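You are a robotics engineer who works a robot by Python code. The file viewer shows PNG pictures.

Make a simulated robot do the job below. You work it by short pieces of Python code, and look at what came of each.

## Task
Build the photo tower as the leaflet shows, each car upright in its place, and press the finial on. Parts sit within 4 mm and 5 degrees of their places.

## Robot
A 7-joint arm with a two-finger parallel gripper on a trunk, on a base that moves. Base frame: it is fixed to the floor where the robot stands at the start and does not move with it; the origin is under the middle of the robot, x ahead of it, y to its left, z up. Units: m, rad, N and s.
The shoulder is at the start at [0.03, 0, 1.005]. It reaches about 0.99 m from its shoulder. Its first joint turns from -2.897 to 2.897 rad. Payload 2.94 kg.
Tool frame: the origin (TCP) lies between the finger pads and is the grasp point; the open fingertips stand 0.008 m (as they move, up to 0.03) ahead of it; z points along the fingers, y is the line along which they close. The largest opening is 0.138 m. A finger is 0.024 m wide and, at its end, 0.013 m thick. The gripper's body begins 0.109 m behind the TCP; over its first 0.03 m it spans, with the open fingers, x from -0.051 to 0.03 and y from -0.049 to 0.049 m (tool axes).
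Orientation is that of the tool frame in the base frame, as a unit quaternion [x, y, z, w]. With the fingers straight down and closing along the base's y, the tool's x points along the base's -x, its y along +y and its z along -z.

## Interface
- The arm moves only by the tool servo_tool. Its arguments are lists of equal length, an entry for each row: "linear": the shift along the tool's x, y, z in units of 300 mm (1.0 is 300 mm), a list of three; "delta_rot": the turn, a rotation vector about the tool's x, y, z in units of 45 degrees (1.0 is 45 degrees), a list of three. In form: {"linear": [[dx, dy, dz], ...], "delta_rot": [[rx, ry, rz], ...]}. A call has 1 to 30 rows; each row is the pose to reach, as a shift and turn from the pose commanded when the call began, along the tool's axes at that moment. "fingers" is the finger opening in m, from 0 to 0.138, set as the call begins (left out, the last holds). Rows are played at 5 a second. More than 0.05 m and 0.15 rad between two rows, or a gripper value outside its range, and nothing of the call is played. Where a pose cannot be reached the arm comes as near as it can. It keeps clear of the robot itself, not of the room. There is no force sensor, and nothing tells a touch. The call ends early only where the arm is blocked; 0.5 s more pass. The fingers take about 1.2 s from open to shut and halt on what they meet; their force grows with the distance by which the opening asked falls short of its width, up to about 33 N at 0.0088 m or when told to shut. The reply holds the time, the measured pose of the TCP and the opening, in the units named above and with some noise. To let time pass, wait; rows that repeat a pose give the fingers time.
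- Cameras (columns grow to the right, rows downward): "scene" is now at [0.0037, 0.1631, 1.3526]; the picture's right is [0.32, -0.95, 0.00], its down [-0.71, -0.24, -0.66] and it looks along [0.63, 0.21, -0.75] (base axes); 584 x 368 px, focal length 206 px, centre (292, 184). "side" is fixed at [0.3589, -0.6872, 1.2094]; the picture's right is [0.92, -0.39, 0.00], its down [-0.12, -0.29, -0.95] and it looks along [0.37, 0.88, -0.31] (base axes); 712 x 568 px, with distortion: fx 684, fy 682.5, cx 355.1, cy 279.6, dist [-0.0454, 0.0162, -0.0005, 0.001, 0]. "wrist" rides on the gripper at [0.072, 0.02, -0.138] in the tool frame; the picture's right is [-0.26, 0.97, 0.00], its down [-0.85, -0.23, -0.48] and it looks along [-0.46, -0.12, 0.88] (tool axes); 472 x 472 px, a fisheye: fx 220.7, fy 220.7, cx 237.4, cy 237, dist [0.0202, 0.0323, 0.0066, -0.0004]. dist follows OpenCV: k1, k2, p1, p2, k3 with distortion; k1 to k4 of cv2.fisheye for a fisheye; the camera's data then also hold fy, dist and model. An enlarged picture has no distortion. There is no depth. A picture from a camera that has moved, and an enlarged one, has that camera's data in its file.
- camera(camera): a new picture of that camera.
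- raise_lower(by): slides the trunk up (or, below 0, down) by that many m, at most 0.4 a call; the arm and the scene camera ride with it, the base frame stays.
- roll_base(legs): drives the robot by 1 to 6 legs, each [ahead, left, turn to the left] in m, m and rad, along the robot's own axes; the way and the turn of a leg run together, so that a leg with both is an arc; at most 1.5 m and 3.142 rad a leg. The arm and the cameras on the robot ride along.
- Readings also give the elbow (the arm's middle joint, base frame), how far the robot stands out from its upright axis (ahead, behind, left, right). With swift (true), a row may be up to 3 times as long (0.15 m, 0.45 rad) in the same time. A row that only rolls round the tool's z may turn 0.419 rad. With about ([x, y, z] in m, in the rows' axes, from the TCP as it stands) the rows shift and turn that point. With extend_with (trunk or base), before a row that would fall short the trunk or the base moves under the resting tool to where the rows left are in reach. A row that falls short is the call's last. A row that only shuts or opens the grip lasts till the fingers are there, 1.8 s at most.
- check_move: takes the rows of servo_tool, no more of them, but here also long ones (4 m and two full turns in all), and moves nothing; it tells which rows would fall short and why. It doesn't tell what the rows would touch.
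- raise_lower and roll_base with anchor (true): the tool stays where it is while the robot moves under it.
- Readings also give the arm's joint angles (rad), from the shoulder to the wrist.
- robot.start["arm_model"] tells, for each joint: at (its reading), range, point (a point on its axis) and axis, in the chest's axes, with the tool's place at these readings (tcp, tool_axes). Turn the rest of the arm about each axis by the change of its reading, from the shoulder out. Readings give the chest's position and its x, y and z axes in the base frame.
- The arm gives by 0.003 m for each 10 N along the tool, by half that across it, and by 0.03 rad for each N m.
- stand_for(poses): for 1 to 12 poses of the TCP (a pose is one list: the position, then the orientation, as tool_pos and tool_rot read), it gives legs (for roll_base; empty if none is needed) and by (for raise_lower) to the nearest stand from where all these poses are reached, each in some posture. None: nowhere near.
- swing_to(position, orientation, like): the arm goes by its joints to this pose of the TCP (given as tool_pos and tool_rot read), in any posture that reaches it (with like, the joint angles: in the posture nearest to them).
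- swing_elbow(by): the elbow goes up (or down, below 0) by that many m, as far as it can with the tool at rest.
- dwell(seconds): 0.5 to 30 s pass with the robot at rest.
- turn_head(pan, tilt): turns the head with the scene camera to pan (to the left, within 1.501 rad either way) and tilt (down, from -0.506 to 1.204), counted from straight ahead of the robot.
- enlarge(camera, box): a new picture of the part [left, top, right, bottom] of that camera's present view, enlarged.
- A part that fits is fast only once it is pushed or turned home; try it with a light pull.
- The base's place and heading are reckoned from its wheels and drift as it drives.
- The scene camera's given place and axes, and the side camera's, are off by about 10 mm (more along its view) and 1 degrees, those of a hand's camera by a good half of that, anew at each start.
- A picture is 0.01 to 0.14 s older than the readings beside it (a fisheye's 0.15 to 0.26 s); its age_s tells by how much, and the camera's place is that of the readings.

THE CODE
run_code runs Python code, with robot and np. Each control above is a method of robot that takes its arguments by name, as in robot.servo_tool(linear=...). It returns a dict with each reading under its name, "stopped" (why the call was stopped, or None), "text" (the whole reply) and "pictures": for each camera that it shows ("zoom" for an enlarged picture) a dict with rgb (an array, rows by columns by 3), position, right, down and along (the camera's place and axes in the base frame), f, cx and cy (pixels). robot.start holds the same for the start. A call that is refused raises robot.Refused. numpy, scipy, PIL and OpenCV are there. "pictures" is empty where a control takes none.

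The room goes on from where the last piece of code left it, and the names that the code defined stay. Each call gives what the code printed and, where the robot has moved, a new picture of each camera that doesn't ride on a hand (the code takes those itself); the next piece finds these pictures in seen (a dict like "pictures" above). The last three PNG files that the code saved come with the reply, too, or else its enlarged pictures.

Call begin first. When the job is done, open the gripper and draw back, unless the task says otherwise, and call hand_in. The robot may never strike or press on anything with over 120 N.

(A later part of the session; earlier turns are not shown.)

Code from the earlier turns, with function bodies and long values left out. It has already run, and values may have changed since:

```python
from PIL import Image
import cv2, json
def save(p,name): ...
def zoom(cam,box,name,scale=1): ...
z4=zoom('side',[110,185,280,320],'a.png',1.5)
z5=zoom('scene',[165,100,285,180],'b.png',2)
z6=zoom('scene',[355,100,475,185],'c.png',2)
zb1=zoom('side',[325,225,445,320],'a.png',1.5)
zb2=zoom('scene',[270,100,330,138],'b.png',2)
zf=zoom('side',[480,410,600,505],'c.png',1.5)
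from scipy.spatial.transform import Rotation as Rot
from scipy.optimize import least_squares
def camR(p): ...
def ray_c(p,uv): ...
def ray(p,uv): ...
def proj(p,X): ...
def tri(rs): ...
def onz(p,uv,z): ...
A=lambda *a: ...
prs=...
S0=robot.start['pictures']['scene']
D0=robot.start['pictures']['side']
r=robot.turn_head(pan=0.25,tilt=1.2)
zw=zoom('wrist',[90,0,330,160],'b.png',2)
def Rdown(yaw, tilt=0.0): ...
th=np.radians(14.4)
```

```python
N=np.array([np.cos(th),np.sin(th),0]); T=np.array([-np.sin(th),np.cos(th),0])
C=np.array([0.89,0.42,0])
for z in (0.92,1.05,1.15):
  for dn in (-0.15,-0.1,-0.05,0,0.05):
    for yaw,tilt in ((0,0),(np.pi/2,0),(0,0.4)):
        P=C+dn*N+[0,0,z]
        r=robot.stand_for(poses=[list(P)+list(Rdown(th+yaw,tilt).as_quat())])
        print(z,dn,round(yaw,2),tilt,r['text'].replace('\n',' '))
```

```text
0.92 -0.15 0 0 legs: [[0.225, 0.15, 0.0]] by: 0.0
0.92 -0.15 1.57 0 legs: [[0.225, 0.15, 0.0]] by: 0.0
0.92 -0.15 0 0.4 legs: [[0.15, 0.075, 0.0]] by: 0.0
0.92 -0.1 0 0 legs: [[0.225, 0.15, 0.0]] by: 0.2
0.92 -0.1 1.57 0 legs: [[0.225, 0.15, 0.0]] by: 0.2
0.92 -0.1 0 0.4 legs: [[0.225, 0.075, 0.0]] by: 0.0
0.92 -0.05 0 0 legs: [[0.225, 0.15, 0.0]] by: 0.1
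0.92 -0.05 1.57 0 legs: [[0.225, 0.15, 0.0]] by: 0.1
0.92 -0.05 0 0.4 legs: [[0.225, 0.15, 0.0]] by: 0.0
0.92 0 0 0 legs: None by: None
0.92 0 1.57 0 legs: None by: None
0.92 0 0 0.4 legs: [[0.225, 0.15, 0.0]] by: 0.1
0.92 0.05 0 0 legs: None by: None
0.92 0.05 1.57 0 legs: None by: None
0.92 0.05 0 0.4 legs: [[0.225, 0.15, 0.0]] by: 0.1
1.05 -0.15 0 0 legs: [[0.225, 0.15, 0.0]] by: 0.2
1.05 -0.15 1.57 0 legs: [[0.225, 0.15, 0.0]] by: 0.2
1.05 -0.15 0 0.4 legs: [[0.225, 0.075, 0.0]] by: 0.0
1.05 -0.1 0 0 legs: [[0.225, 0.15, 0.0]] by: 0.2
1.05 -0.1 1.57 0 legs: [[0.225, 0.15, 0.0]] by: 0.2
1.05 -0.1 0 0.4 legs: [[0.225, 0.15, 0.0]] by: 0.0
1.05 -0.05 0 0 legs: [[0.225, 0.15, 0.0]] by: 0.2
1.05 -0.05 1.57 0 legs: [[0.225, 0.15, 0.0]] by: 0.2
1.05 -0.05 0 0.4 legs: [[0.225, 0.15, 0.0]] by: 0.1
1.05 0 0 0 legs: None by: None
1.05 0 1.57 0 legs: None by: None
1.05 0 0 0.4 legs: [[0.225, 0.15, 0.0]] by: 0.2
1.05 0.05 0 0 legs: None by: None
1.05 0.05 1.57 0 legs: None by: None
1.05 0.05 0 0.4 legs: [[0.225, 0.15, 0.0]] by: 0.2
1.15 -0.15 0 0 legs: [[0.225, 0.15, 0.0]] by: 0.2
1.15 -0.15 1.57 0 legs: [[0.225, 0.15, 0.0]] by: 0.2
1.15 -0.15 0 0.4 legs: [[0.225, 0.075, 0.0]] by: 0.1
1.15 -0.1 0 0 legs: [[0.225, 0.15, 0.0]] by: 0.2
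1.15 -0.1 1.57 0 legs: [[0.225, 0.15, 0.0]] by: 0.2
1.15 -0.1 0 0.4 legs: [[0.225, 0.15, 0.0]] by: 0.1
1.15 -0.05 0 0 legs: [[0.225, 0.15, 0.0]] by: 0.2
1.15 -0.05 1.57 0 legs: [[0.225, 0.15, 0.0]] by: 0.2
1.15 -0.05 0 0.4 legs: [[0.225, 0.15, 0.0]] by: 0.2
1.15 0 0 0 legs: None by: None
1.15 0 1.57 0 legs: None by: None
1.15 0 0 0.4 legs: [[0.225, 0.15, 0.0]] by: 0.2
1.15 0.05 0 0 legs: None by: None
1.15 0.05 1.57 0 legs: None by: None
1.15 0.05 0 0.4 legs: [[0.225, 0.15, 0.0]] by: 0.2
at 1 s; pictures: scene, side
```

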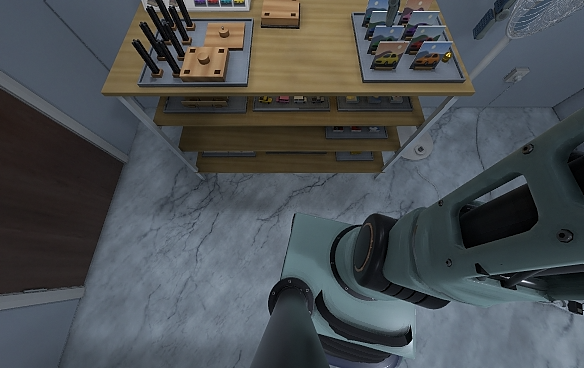

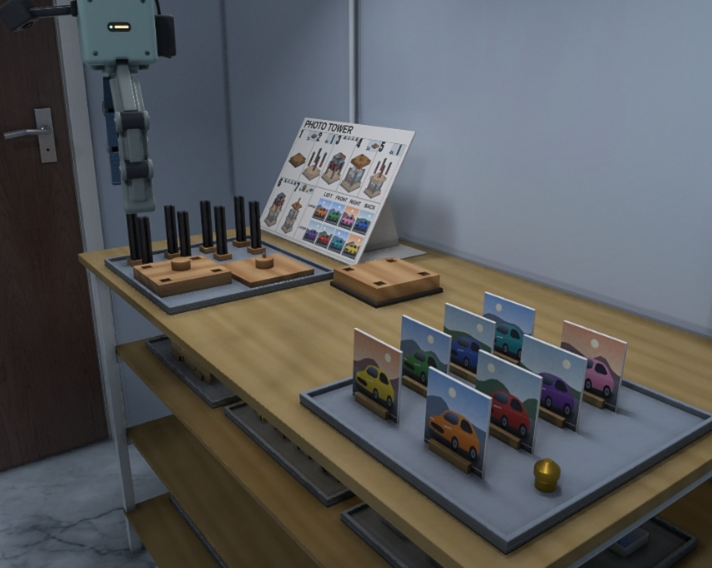

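```python
ST={'r':r if 'tool_pos' in r else None}
def upd(r):
    if 'tool_pos' in r: ST['r']=r
    if r.get('stopped'): print('STOPPED:',r['stopped'])
    return r
def pose(r=None):
    r=r or ST['r']; return np.array(r['tool_pos'],float),Rot.from_quat(r['tool_rot'])
def rows_for(P,R,p0,R0,step=0.04,astep=0.13):
    d=R0.inv().apply(np.array(P)-p0); rv=(R0.inv()*R).as_rotvec()
    n=int(max(1,np.ceil(np.linalg.norm(d)/step),np.ceil(np.linalg.norm(rv)/astep)))
    return d,rv,n
def goto(P,R=None,step=0.035,astep=0.12,fingers=None,hold=0):
    for it in range(6):
        p0,R0=pose(); Rr=R0 if R is None else R
        d,rv,n=rows_for(P,Rr,p0,R0,step,astep); m=min(n,30-hold)
        fr=[(i+1)/n for i in range(m)]; fr+= [fr[-1]]*hold
        kw={} if fingers is None else {'fingers':fingers}
        r=upd(robot.servo_tool(linear=[list(d*f/0.3) for f in fr],delta_rot=[list(rv*f/(np.pi/4)) for f in fr],**kw))
        if m==n or r.get('stopped'): break
    return r
def show(r=None):
    r=r or ST['r']; p,R=pose(r); print('t',r['t'],'pos',p,'q',r['tool_rot'],'w',r['gripper_width'],'J',r['joint angles'],'base',r['robot x, y, heading'],'chest z',r['chest position'][2])
r=upd(robot.dwell(seconds=0.5)); show()
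w1=zoom('wrist',[130,0,310,130],'a.png',2)
r=goto([0.45,-0.25,1.09],Rdown(0)); print(r['text'])
r=robot.camera(camera='wrist'); save(r['pictures']['wrist'],'b.png')
```

```text
t 1.7 pos [ 0.4181 -0.0057  1.0915] q [0.0, 1.0, 0.0, 0.0] w 0.1378 J [0.077, 0.009, 0.065, 1.662, 0.0, 1.471, -0.012] base [0.0014, -0.0019, 0.001] chest z 1.0041
t: 3.8
tool_pos: [0.4502, -0.2493, 1.0885]
tool_rot: [-0.001, 1.0, 0.0, -0.001]
gripper_width: 0.1378
joint angles: [0.41, 0.302, -0.171, 1.307, 0.052, 1.539, -0.576]
elbow: [0.1561, -0.0581, 1.338]
joints allow a turn about the tool's z of: [4.189, -2.443]
trunk travel left (down, up): [-0.225, 0.229]
robot x, y, heading: [0.0014, -0.0019, 0.001]
stands out: [0.502, 0.283, 0.283, 0.343]
chest position: [-0.0005, -0.0003, 1.0041]
chest axes: [[1.0, 0.0, 0.0001], [0.0, 1.0, -0.0002], [-0.0001, 0.0002, 1.0]]
head pan, tilt: [0.248, 1.199]
at 4 s; pictures: scene, side, a.png, b.png
```

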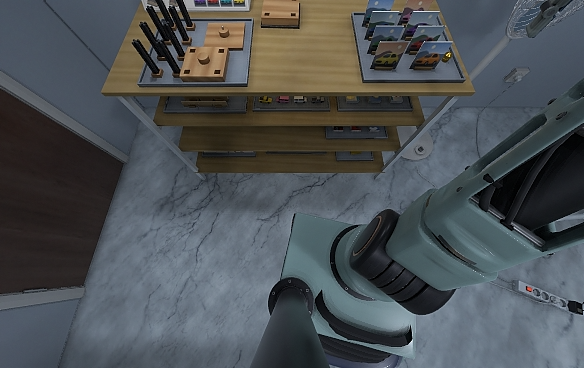

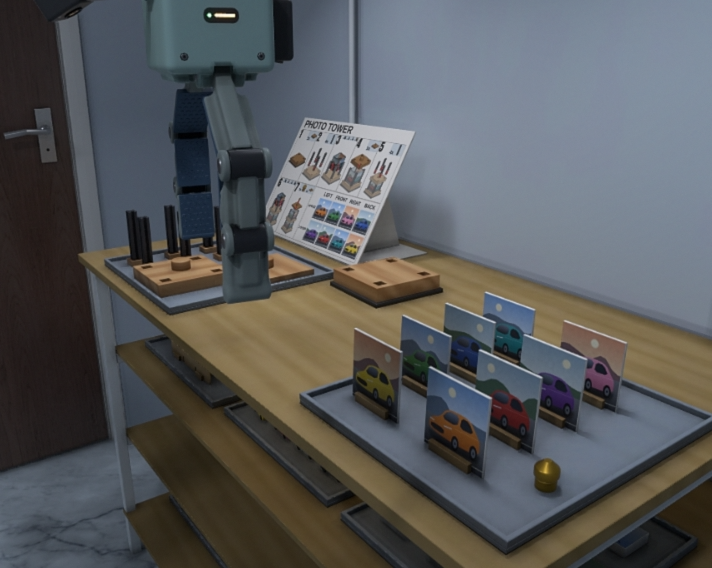

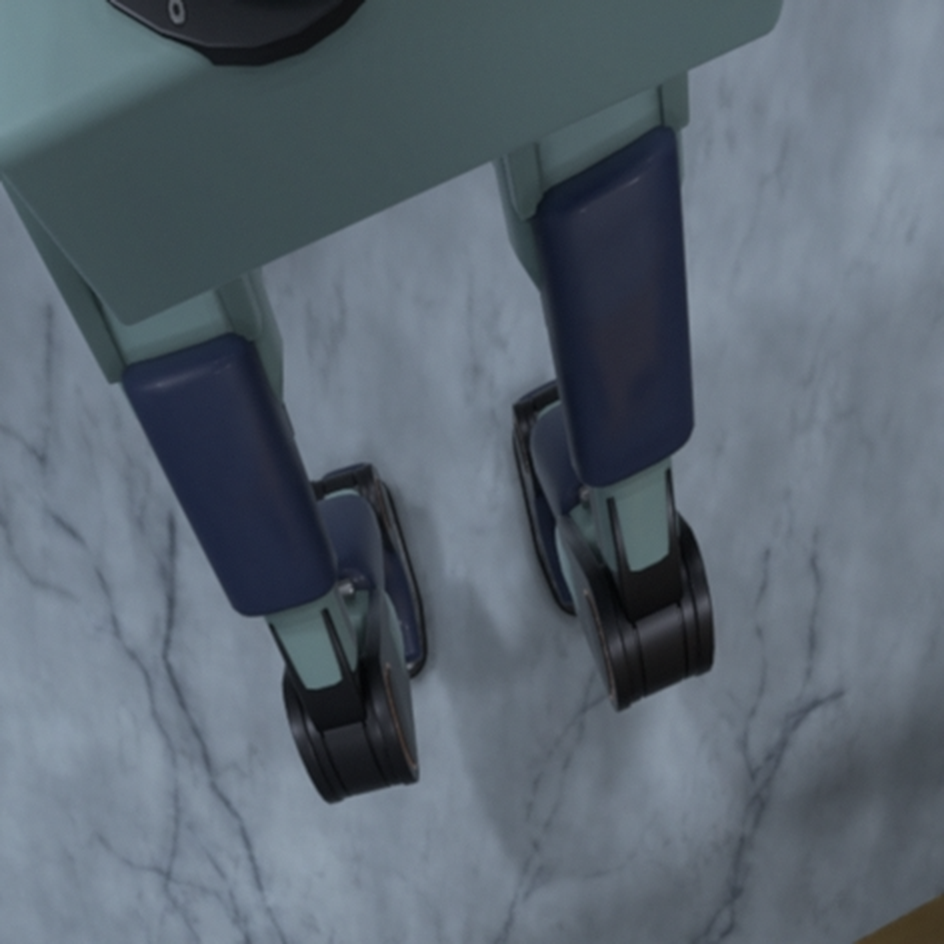

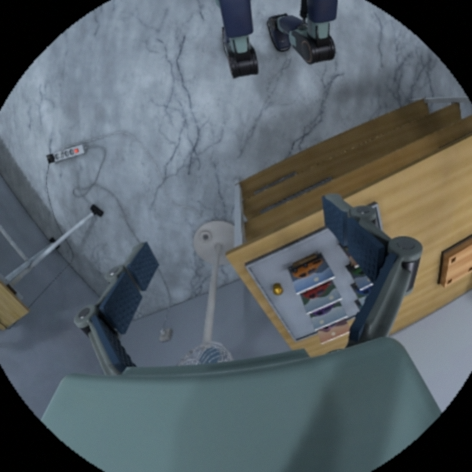

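```python
r=goto([0.40,0.0,1.09],Rdown(0))
r=upd(robot.raise_lower(by=0.2)); print(r['text'])
w2=zoom('wrist',[130,0,330,150],'a.png',2)
```

```text
t: 8.7
tool_pos: [0.4007, 0.0008, 1.2907]
tool_rot: [0.0, 1.0, 0.0, 0.0]
gripper_width: 0.1378
joint angles: [0.079, -0.042, 0.075, 1.714, 0.003, 1.47, -0.003]
elbow: [0.0492, -0.0011, 1.564]
trunk travel left (down, up): [-0.425, 0.029]
robot x, y, heading: [0.0014, -0.0019, 0.001]
stands out: [0.452, 0.283, 0.283, 0.283]
chest position: [-0.0, -0.0002, 1.203]
chest axes: [[1.0, 0.0, 0.0], [0.0, 1.0, 0.0], [0.0, 0.0, 1.0]]
head pan, tilt: [0.248, 1.199]
at 9 s; pictures: scene, side, a.png
```

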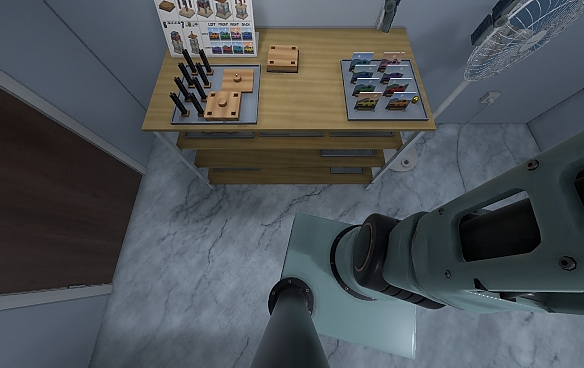

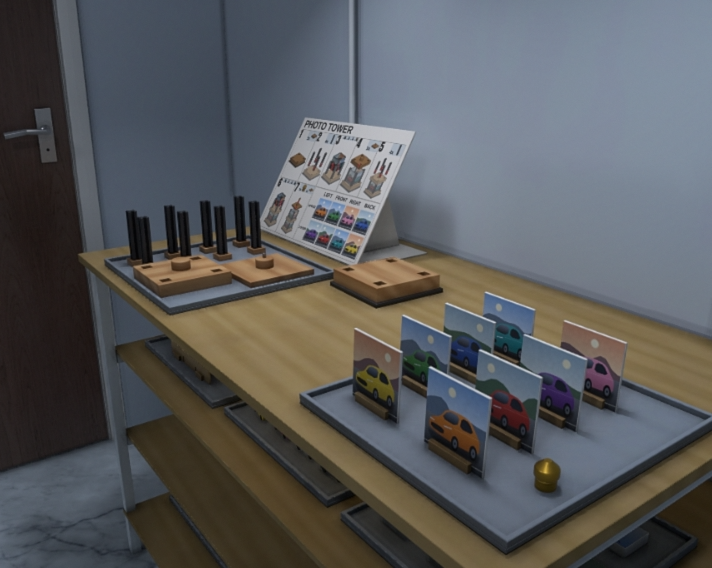

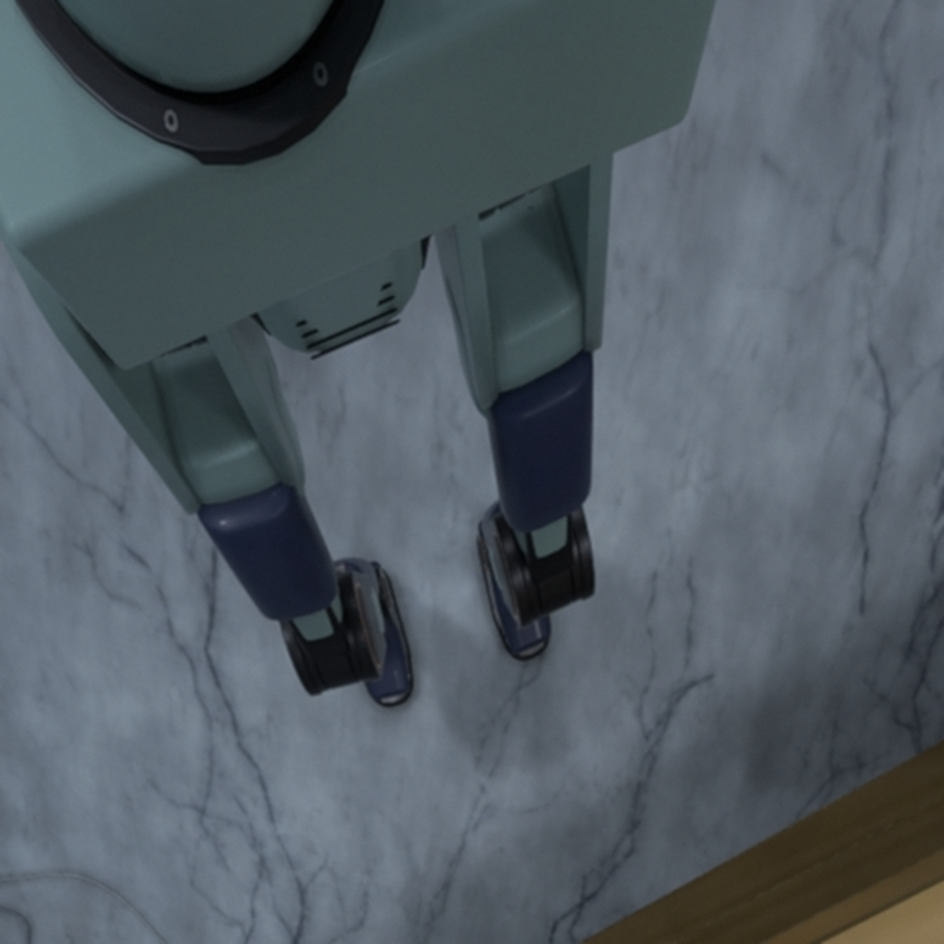

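```python
r=upd(robot.turn_head(pan=0.0,tilt=0.9))
r=upd(robot.roll_base(legs=[[0,0,0.251],[0.22,0.20,0]])); print(r['text'])
r=robot.camera(camera='wrist'); save(r['pictures']['wrist'],'a.png')
```

```text
t: 13.1
tool_pos: [0.5436, 0.3463, 1.2914]
tool_rot: [-0.129, 0.992, -0.001, 0.001]
gripper_width: 0.1378
joint angles: [0.079, -0.042, 0.075, 1.712, 0.003, 1.471, -0.003]
elbow: [0.2022, 0.2555, 1.5627]
trunk travel left (down, up): [-0.423, 0.031]
robot x, y, heading: [0.1553, 0.2467, 0.263]
stands out: [0.451, 0.283, 0.283, 0.283]
chest position: [0.1563, 0.2438, 1.2022]
chest axes: [[0.9669, 0.2552, 0.0002], [-0.2552, 0.9669, 0.0001], [-0.0002, -0.0001, 1.0]]
head pan, tilt: [0.248, 1.199]
at 13 s; pictures: scene, side, a.png
```

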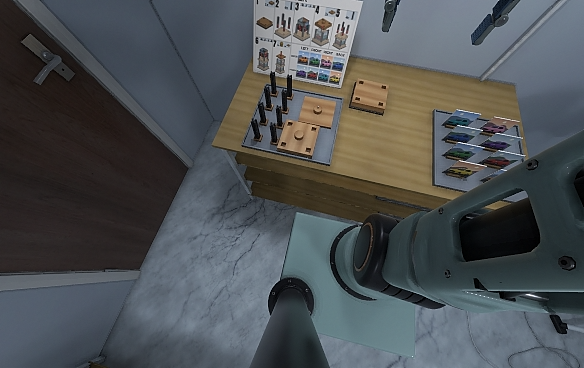

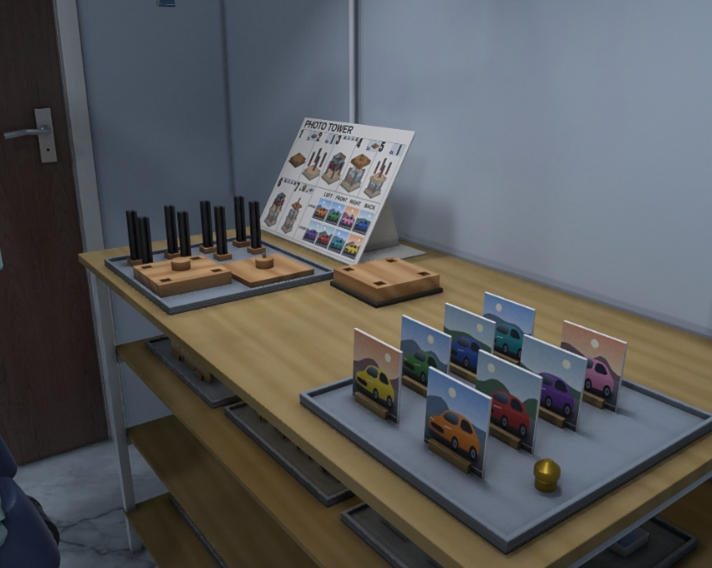

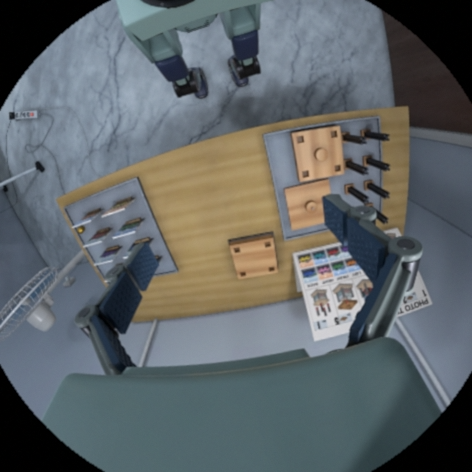

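```python
r=upd(robot.turn_head(pan=0.0,tilt=0.9)); print(r['text'])
print({k:v for k,v in r.items() if k not in('text','pictures')})
```

```text
t: 14.1
tool_pos: [0.5437, 0.3461, 1.2908]
tool_rot: [-0.129, 0.992, -0.001, 0.001]
gripper_width: 0.1378
joint angles: [0.079, -0.042, 0.075, 1.712, 0.003, 1.471, -0.003]
elbow: [0.2075, 0.2576, 1.5652]
trunk travel left (down, up): [-0.423, 0.031]
robot x, y, heading: [0.1556, 0.2471, 0.263]
stands out: [0.452, 0.283, 0.283, 0.283]
chest position: [0.1567, 0.2443, 1.2022]
chest axes: [[0.9669, 0.2552, 0.0], [-0.2552, 0.9669, 0.0], [0.0, 0.0, 1.0]]
head pan, tilt: [0.248, 1.199]
cut short: leg 1
{'stopped': None, 't': 14.1, 'tool_pos': [0.5437, 0.3461, 1.2908], 'tool_rot': [-0.129, 0.992, -0.001, 0.001], 'gripper_width': 0.1378, 'joint angles': [0.079, -0.042, 0.075, 1.712, 0.003, 1.471, -0.003], 'elbow': [0.2075, 0.2576, 1.5652], 'trunk travel left (down, up)': [-0.423, 0.031], 'robot x, y, heading': [0.1556, 0.2471, 0.263], 'stands out': [0.452, 0.283, 0.283, 0.283], 'chest position': [0.1567, 0.2443, 1.2022], 'chest axes': [[0.9669, 0.2552, 0.0], [-0.2552, 0.9669, 0.0], [0.0, 0.0, 1.0]], 'head pan, tilt': [0.248, 1.199], 'cut short': 'leg 1'}
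at 14 s; pictures: scene, side
```

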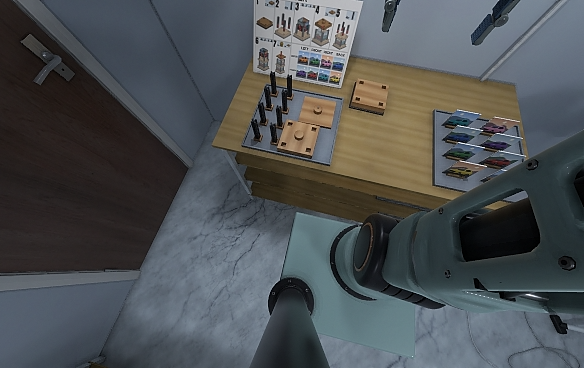

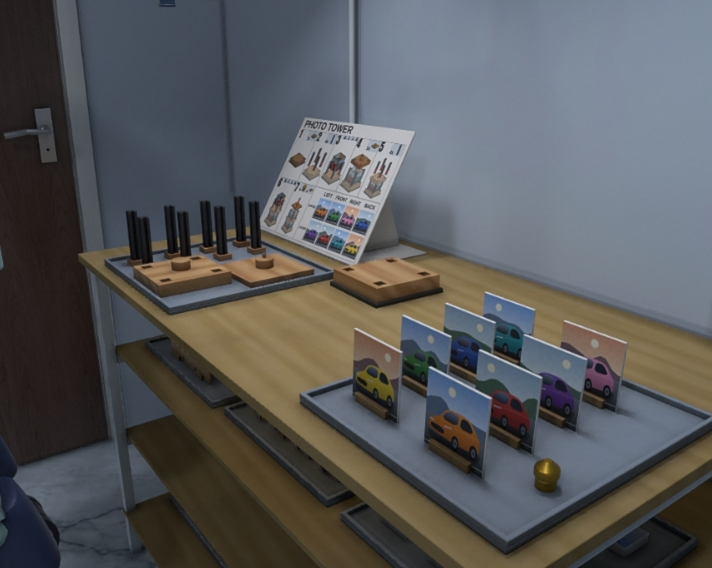

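```python
def upd(r):
    if 'tool_pos' in r: ST['r']=r
    if r.get('stopped'): print('STOPPED:',r['stopped'])
    known={'stopped','text','t','tool_pos','tool_rot','gripper_width','joint angles','elbow','trunk travel left (down, up)','robot x, y, heading','stands out','chest position','chest axes','head pan, tilt','pictures',"joints allow a turn about the tool's z of"}
    ex={k:v for k,v in r.items() if k not in known}
    if ex: print('EXTRA',ex)
    return r
r=upd(robot.turn_head(pan=0.25,tilt=0.85)); print(r['head pan, tilt'])
th=0.245
N=np.array([np.cos(th),np.sin(th),0]); T=np.array([-np.sin(th),np.cos(th),0]); Z=np.array([0,0,1.])
def W(n,t,z): return n*N+t*T+z*Z
r=goto(W(0.80,-0.15,1.12),Rdown(th+np.pi*0.75),astep=0.14); print(r['text'])
r=robot.camera(camera='wrist'); save(r['pictures']['wrist'],'a.png')
```

```text
[0.248, 0.852]
t: 19.3
tool_pos: [0.8096, 0.0482, 1.1192]
tool_rot: [0.964, -0.266, 0.0, 0.0]
gripper_width: 0.1378
joint angles: [0.635, 0.915, 0.159, 0.773, -0.124, 1.464, -2.871]
elbow: [0.4707, 0.1444, 1.3935]
joints allow a turn about the tool's z of: [6.109, -0.175]
trunk travel left (down, up): [-0.423, 0.031]
robot x, y, heading: [0.1556, 0.2471, 0.263]
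stands out: [0.652, 0.283, 0.283, 0.445]
chest position: [0.1567, 0.2443, 1.2022]
chest axes: [[0.9669, 0.2553, 0.0], [-0.2553, 0.9669, 0.0], [0.0, 0.0, 1.0]]
head pan, tilt: [0.248, 0.852]
at 19 s; pictures: scene, side, a.png
```

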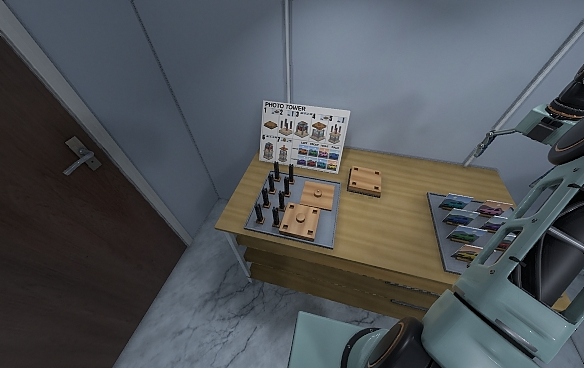

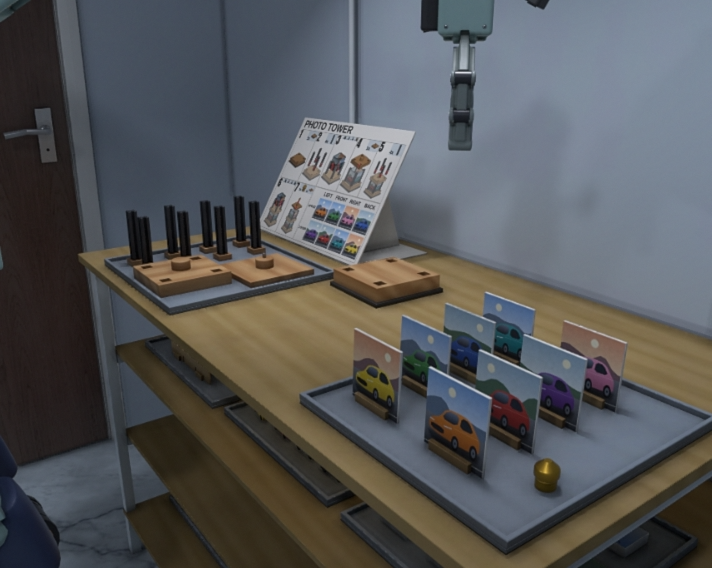

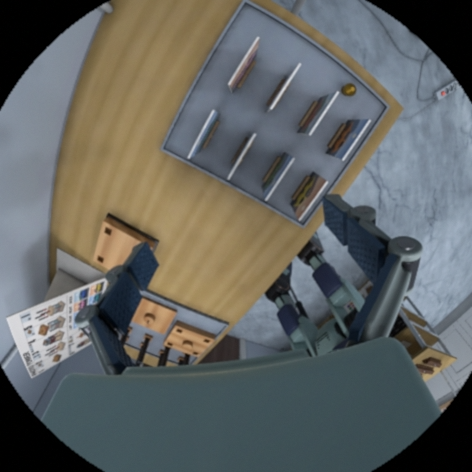

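```python
wc1=zoom('wrist',[250,80,385,225],'a.png',2)
wc2=zoom('wrist',[170,25,320,190],'b.png',2)
```

```text
at 19 s; pictures: a.png, b.png
```

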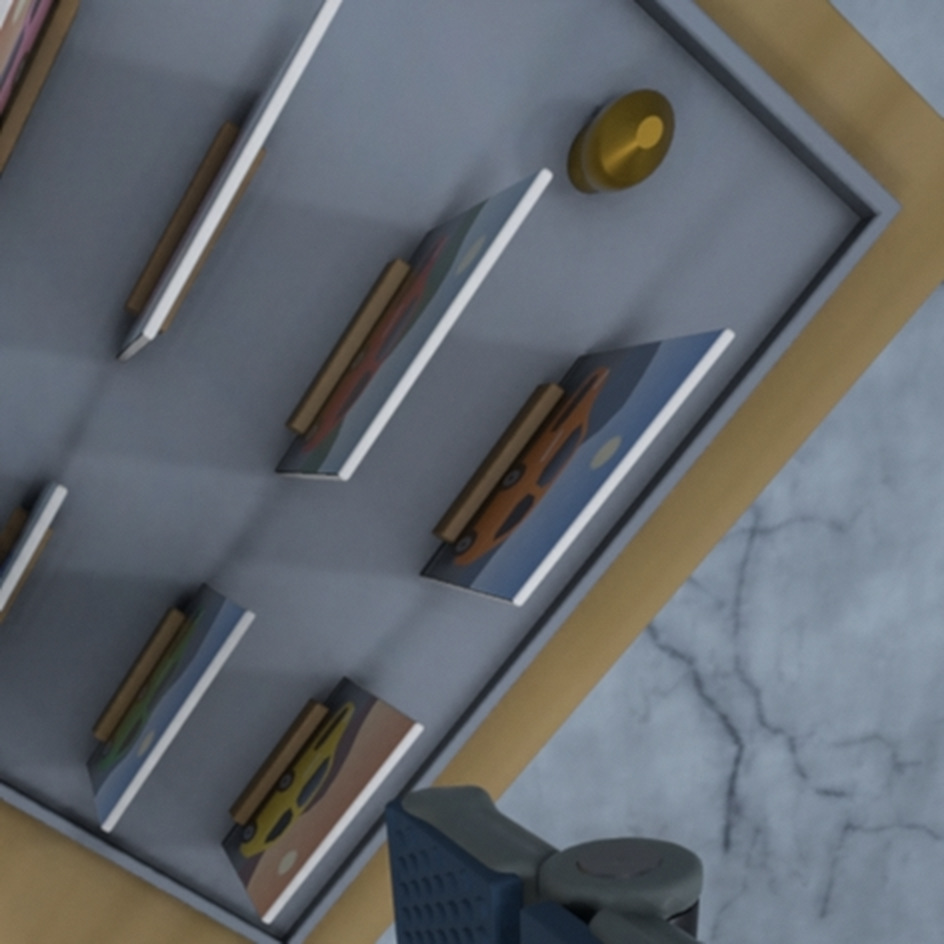

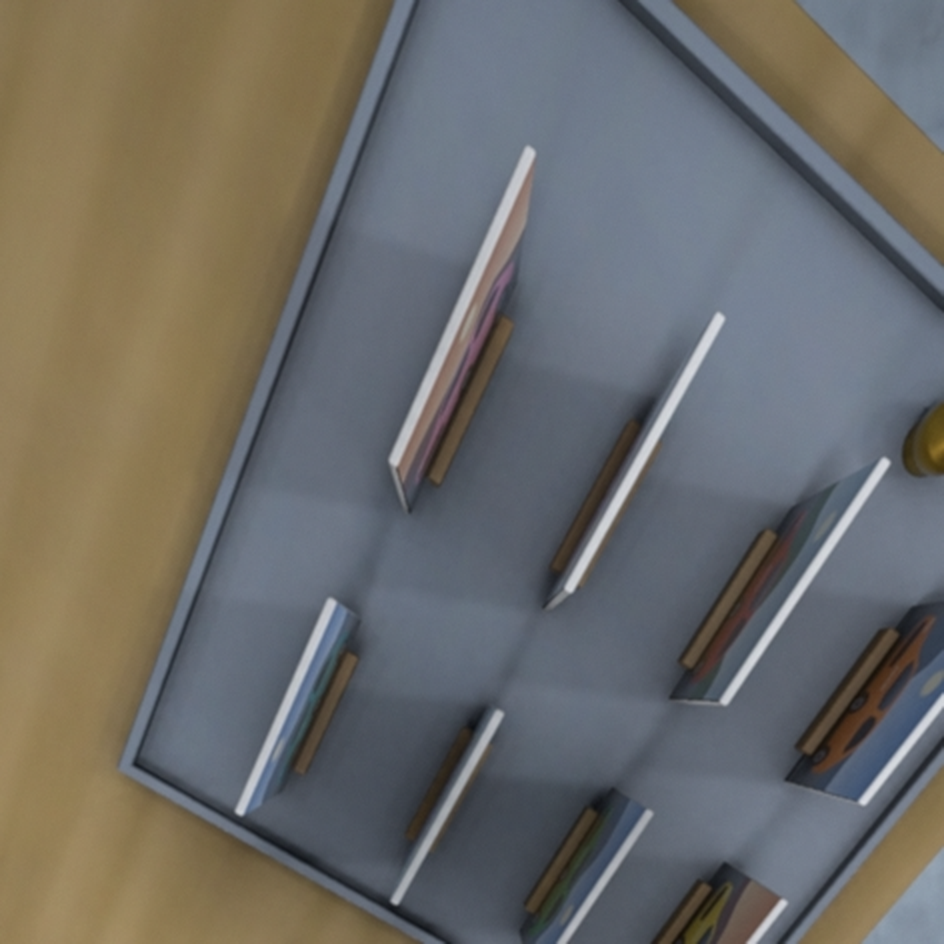

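```python
import pickle
W0=robot.camera(camera='wrist')['pictures']['wrist']
p,R=pose(); print(R.inv().apply(W0['position']-p), R.as_matrix().T@camR(W0))
CAM_T=R.inv().apply(W0['position']-p); CAM_R=R.as_matrix().T@camR(W0)
FISH={k:W0[k] for k in ('f','fy','cx','cy','dist','model')}
def mkcam(pos,M,intr): 
    d=dict(intr); d.update(position=np.array(pos),right=M[:,0],down=M[:,1],along=M[:,2]); return d
def wrist_nom():
    p,R=pose(); return mkcam(p+R.apply(CAM_T),R.as_matrix()@CAM_R,FISH)
def boxfor(cam,pts,w,h,margin=3,minw=None):
    uv=proj(cam,np.array(pts)); lo=uv.min(0)-margin; hi=uv.max(0)+margin; c=(lo+hi)/2; s=hi-lo
    k=max(s[0]/w,s[1]/h,1/6 if minw is None else minw); s=np.array([w,h])*min(k,1)
    lo=np.clip(c-s/2,0,np.array([w,h])-s); return [int(lo[0]),int(lo[1]),int(min(w,np.ceil(lo[0]+s[0]))),int(min(h,np.ceil(lo[1]+s[1])))]
def wz(pts,margin=6,name=None,scale=2,minw=None):
    b=boxfor(wrist_nom(),pts,472,472,margin,minw)
    z=robot.enlarge(camera='wrist',box=b)['pictures']['zoom']; z['read']=ST['r'].copy(); z['read'].pop('pictures',None); z['cam']='wrist'
    if name: Image.fromarray(z['rgb']).resize((int(472*scale),int(472*scale)),Image.LANCZOS).save(name)
    return z
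def sheet(ims,name,cols=4,size=None):
    ims=[Image.fromarray(i['rgb']) if isinstance(i,dict) else (Image.fromarray(i) if isinstance(i,np.ndarray) else i) for i in ims]
    if size: ims=[i.resize((int(i.width*size/i.height),size),Image.LANCZOS) for i in ims]
    w=max(i.width for i in ims); h=max(i.height for i in ims); rows=(len(ims)+cols-1)//cols
    S=Image.new('RGB',(w*min(cols,len(ims)),h*rows))
    for k,i in enumerate(ims): S.paste(i,((k%cols)*w,(k//cols)*h))
    S.save(name)
def rest(s=0.6): return upd(robot.dwell(seconds=s))
basepts=[A(0.8051,0.4741,0.8222),A(0.8328,0.3346,0.8233),A(0.9747,0.3649,0.8218),A(0.9477,0.505,0.8206)]
CAL=[]
r=goto(W(0.80,0.05,1.08),Rdown(th+np.pi/2),astep=0.14)
for n,t,z,yaw,tilt in [(0.86,0.10,1.0,90,0),(0.88,0.15,0.96,45,0),(0.88,0.19,0.96,0,0),(0.88,0.22,0.98,-45,0)]:
    r=goto(W(n,t,z),Rdown(th+np.radians(yaw),np.radians(tilt)),astep=0.14); rest(); show()
    CAL.append(wz(basepts,10))
sheet(CAL,'a.png',2)
```

```text
[ 0.0715  0.0201 -0.1371] [[-0.2594 -0.8479 -0.4625]
 [ 0.9658 -0.2277 -0.1243]
 [ 0.0001 -0.4789  0.8779]]
t 23.4 pos [0.809  0.3047 0.998 ] q [0.79, -0.613, -0.003, -0.002] w 0.1378 J [0.208, 0.885, 0.056, 1.176, -0.044, 1.082, -1.716] base [0.1556, 0.2471, 0.263] chest z 1.2022
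t 26.4 pos [0.8182 0.3563 0.9604] q [-0.493, 0.87, -0.002, -0.001] w 0.1378 J [0.023, 0.99, -0.138, 1.096, 0.126, 1.066, -0.932] base [0.1556, 0.2471, 0.263] chest z 1.2025
t 28.7 pos [0.8062 0.3987 0.9605] q [-0.122, 0.992, 0.003, -0.001] w 0.1378 J [-0.117, 0.993, -0.283, 1.117, 0.276, 1.066, -0.162] base [0.1556, 0.2471, 0.263] chest z 1.2025
t 30.9 pos [0.8003 0.4272 0.9799] q [0.266, 0.964, 0.0, 0.003] w 0.1378 J [-0.244, 0.993, -0.438, 1.101, 0.401, 1.122, 0.609] base [0.1556, 0.2471, 0.263] chest z 1.2025
at 31 s; pictures: scene, side, a.png
```

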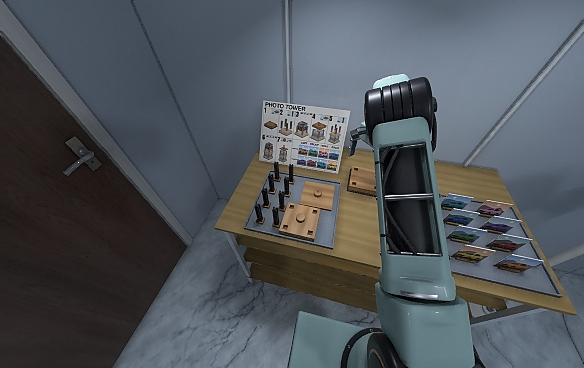

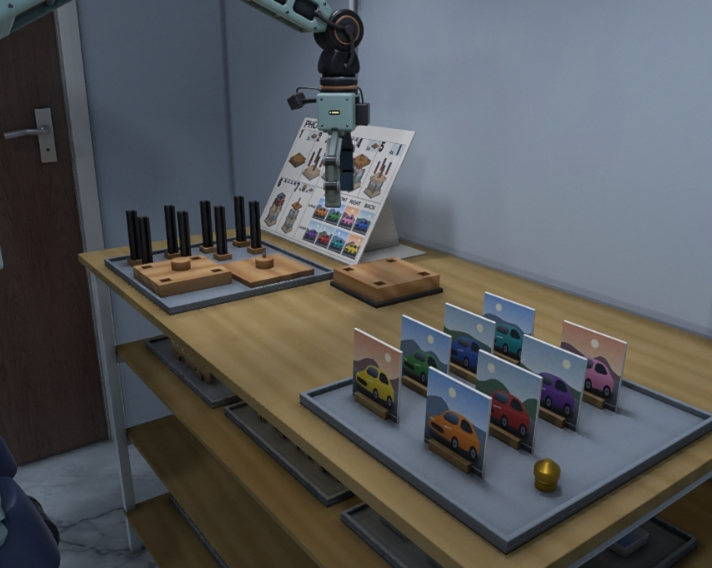

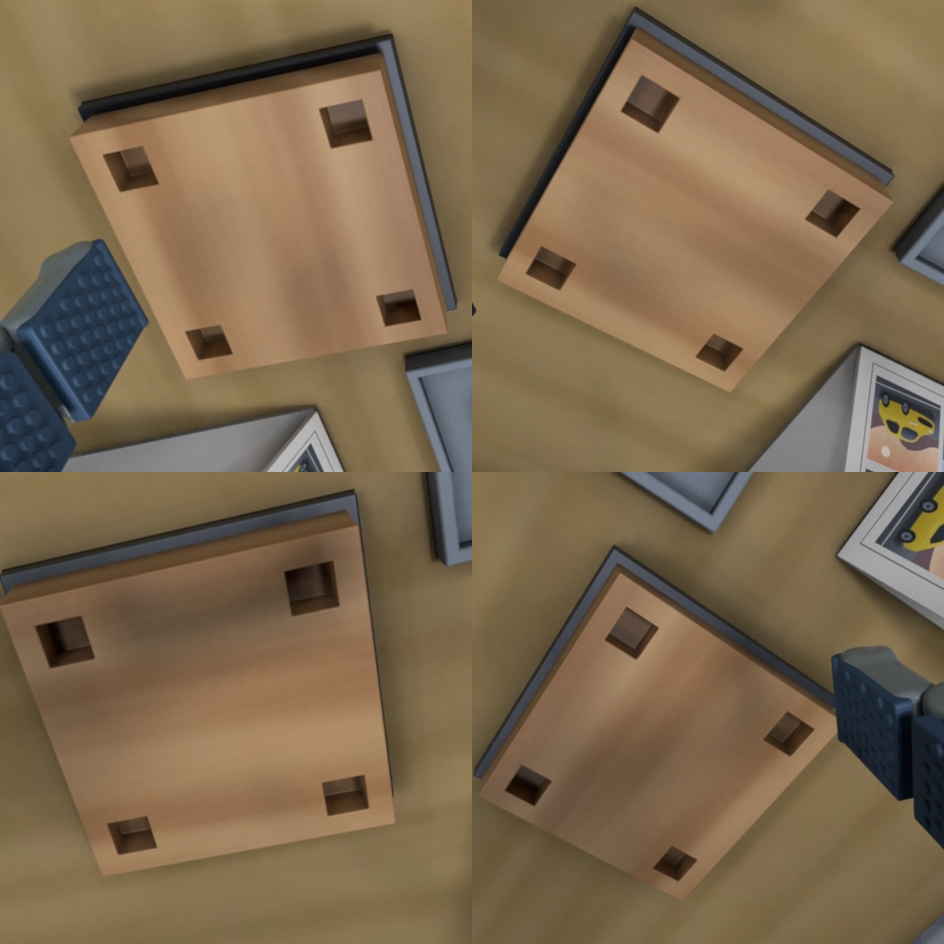

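```python
for n,t,z,yaw,tilt in [(0.86,0.19,1.02,-90,0),(0.90,0.17,0.95,0,15),(0.95,0.17,0.92,0,30),(0.97,0.17,0.90,0,20),(0.90,0.12,0.92,30,25),(0.88,0.12,0.92,90,20),(0.85,0.20,1.10,0,-10),(0.90,0.19,0.92,-30,20)]:
    r=goto(W(n,t,z),Rdown(th+np.radians(yaw),np.radians(tilt)),astep=0.14); rest(); show()
    CAL.append(wz(basepts,10))
sheet(CAL[4:],'a.png',4)
```

```text
t 33.0 pos [0.7883 0.3933 1.0215] q [0.617, 0.787, -0.001, 0.001] w 0.1378 J [-0.309, 0.923, -0.63, 1.194, 0.529, 1.182, 1.264] base [0.1556, 0.2471, 0.263] chest z 1.2033
t 36.6 pos [0.831  0.3841 0.9482] q [-0.121, 0.984, 0.016, 0.129] w 0.1378 J [-0.079, 0.885, -0.225, 1.389, 0.309, 0.639, -0.257] base [0.1556, 0.2471, 0.263] chest z 1.2019
t 38.1 pos [0.8821 0.3956 0.9211] q [-0.119, 0.959, 0.032, 0.256] w 0.1378 J [0.002, 0.937, -0.094, 1.452, 0.374, 0.246, -0.365] base [0.1556, 0.2471, 0.263] chest z 1.2019
t 39.5 pos [0.9001 0.3995 0.8995] q [-0.122, 0.977, 0.024, 0.173] w 0.1378 J [-0.044, 1.105, -0.204, 1.117, 0.339, 0.597, -0.255] base [0.1556, 0.2471, 0.263] chest z 1.2019
t 41.3 pos [0.8424 0.3358 0.9209] q [-0.363, 0.907, 0.08, 0.201] w 0.1378 J [0.4, 0.923, 0.227, 1.468, 0.281, 0.466, -1.028] base [0.1556, 0.2471, 0.263] chest z 1.2019
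t 43.9 pos [0.8247 0.3289 0.9174] q [0.777, -0.604, -0.139, -0.106] w 0.1378 J [0.457, 1.183, 0.408, 0.944, -0.045, 1.145, -1.815] base [0.1556, 0.2471, 0.263] chest z 1.2019
t 47.3 pos [0.7751 0.4016 1.1017] q [-0.12, 0.989, -0.013, -0.082] w 0.1378 J [-0.016, 0.899, -0.054, 0.855, 0.033, 1.557, -0.01] base [0.1556, 0.2471, 0.263] chest z 1.2019
t 49.5 pos [0.8272 0.4003 0.9227] q [0.134, 0.976, -0.024, 0.17] w 0.1378 J [-0.225, 0.929, -0.276, 1.433, 0.042, 0.517, 0.585] base [0.1556, 0.2471, 0.263] chest z 1.2019
at 49 s; pictures: scene, side, a.png
```

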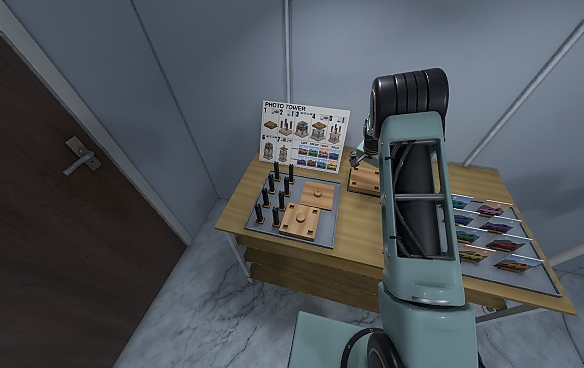

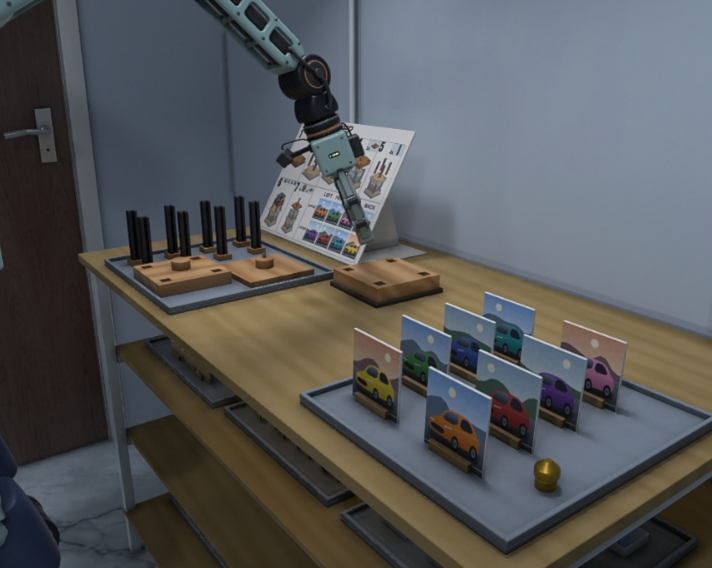

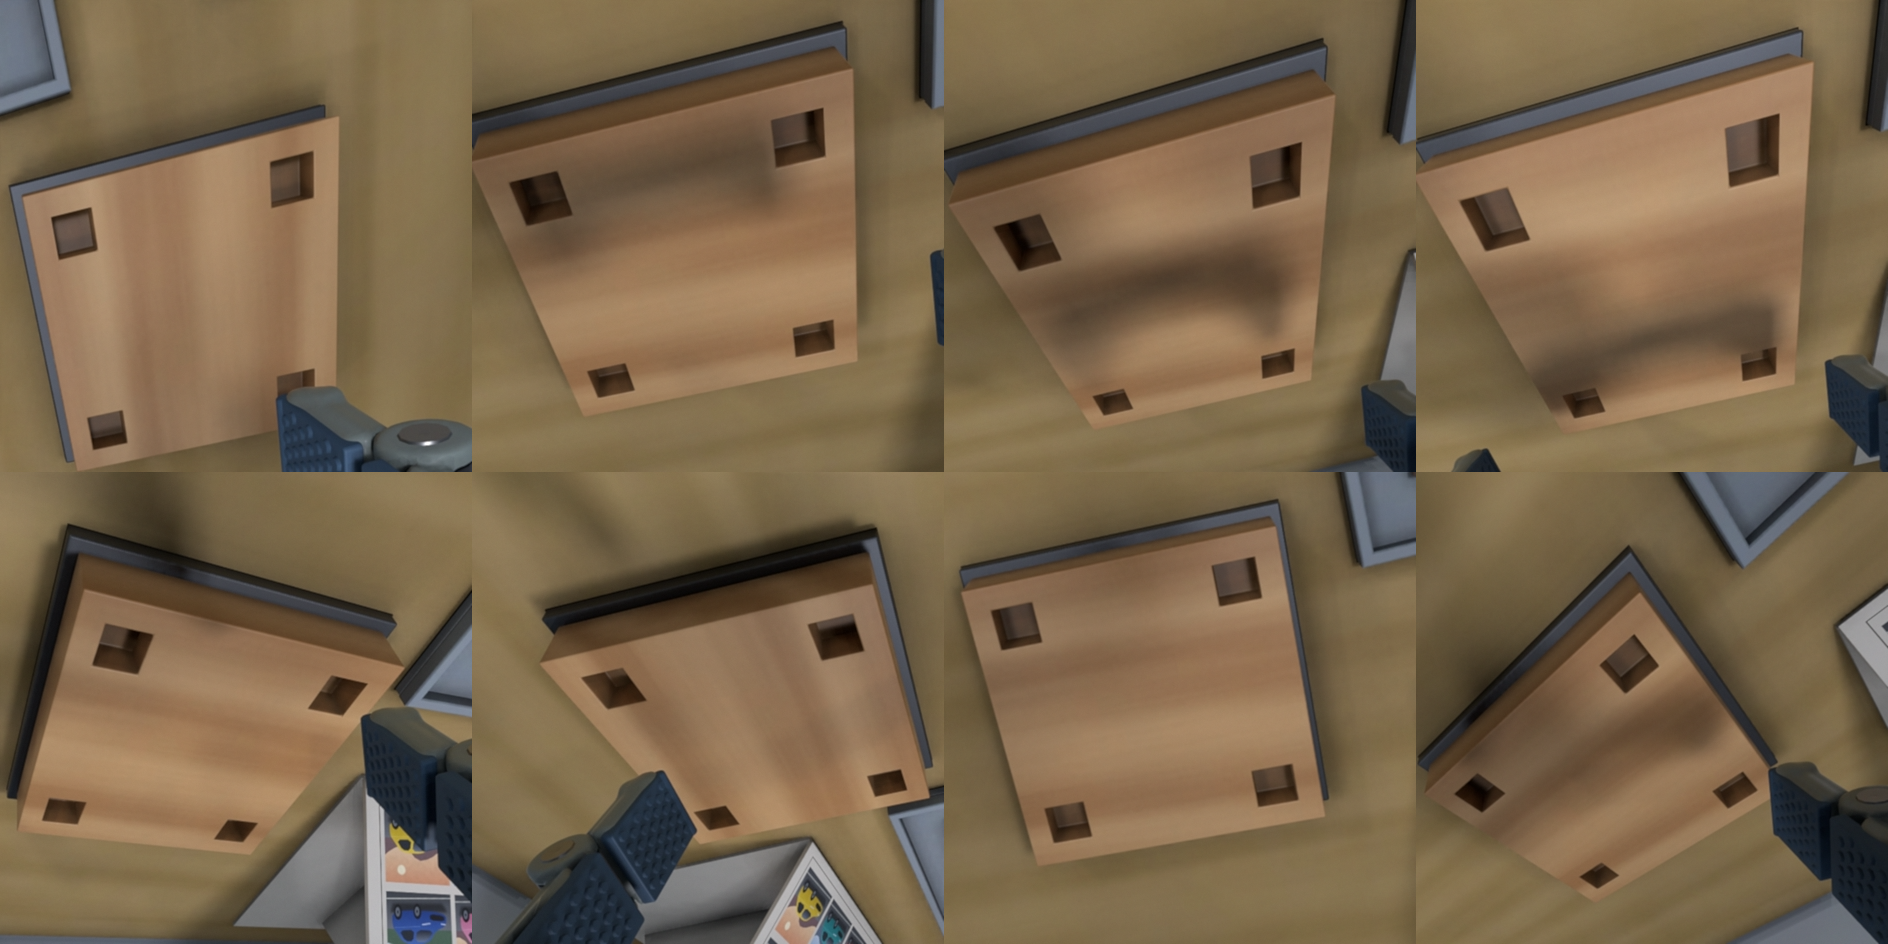

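```python
clk=[[(131,169),(346,124),(398,307),(209,342)],[(178,103),(361,214),(247,353),(79,267)],[(65,169),(312,116),(346,323),(132,363)],[(160,161),(317,261),(203,391),(56,313)],
[(74,234),(292,180),(107,430)],[(69,198),(326,138),(341,338),(139,381)],[(83,242),(332,176),(334,363),(169,402)],[(79,219),(337,151),(342,364),(167,403)],
[(123,177),(338,224),(236,358),(64,339)],[(142,216),(364,165),(415,310),(244,346)],[(73,154),(293,109),(331,313),(124,349)],[(213,192),(319,318),(183,404),(64,321)]]
def corr(z,he,extra=None):
    # hand-eye correction in the camera's own axes: he=[tx,ty,tz,rx,ry,rz]
    M=camR(z); pos=np.array(z['position'],float)+M@he[:3]; M2=M@Rot.from_rotvec(he[3:6]).as_matrix()
    if extra is not None:
        pos=pos+M2@extra[:3]; M2=M2@Rot.from_rotvec(extra[3:6]).as_matrix()
    d=dict(z); d.update(position=pos,right=M2[:,0],down=M2[:,1],along=M2[:,2]); return d
SG=np.array([[-1,1],[-1,-1],[1,-1],[1,1]],float) # FL FR BR BL in (n,t)
def frame(x,y,z,yaw):
    Rm=Rot.from_euler('z',yaw).as_matrix(); o=A(x,y,z)
    return lambda q: o+np.atleast_2d(q)@Rm.T
def holes(b): return frame(*b[:4])(np.c_[SG*b[4],np.zeros(4)])
b0=A(0.89,0.42,0.822,0.22,0.052)
asg=[]
for z,c in zip(CAL,clk):
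    uv=proj(z,holes(b0)); c=np.array(c,float)
    asg.append([int(np.argmin(np.linalg.norm(uv-q,axis=1))) for q in c])
print(asg)
def res(x):
    out=[]
    for z,c,a in zip(CAL,clk,asg): out.append((proj(corr(z,x[:6]),holes(x[6:])[a])-np.array(c)).ravel())
    return np.concatenate(out)
s=least_squares(res,np.r_[np.zeros(6),b0],x_scale=0.001); print(s.x, np.sqrt(np.mean(s.fun**2))); print(np.round(s.fun,1))
HE=s.x[:6].copy(); b1=s.x[6:].copy()
```

```text
[[2, 1, 0, 3], [1, 0, 3, 2], [1, 0, 3, 2], [0, 3, 2, 1], [0, 3, 1], [1, 0, 3, 2], [1, 0, 3, 2], [1, 0, 3, 2], [1, 0, 3, 2], [2, 1, 0, 3], [1, 0, 3, 2], [0, 3, 2, 1]]
[ 0.0035 -0.0009 -0.0019 -0.0044 -0.0026  0.0082  0.8791  0.4036  0.8342  0.1916  0.0494] 0.9807346168332881
[ 1.4  0.7  1.3  1.1  1.7  1.3  1.   0.7 -1.   0.7 -0.8 -0.8 -0.7 -0.3 -1.7  1.4  0.4  0.1  0.  -0.3 -0.8 -0.5  0.1 -0.7 -1.1 -0.2 -1.1  0.7 -0.7
 -0.1 -0.3 -0.5  1.4 -0.3  1.3  0.3  1.   0.4 -0.2 -1.   1.3 -2.   1.2 -0.3 -0.2 -1.2 -0.1  2.4 -1.   1.4 -1.2  1.8 -1.2  1.2  2.4 -0.3  1.1 -1.3
  1.5 -1.   2.2 -1.  -0.7 -1.1 -0.2 -1.8 -0.4 -0.3 -0.6 -1.  -1.7  0.5 -1.4  0.1 -0.8  0.6 -0.6 -0.1 -0.1 -0.7  0.1  0.1 -0.6 -0.   0.   0.2  0.
  0.8 -0.4  0.9 -0.5 -0.1 -1.   0. ]
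at 49 s; pictures: none, as the robot has not moved
```

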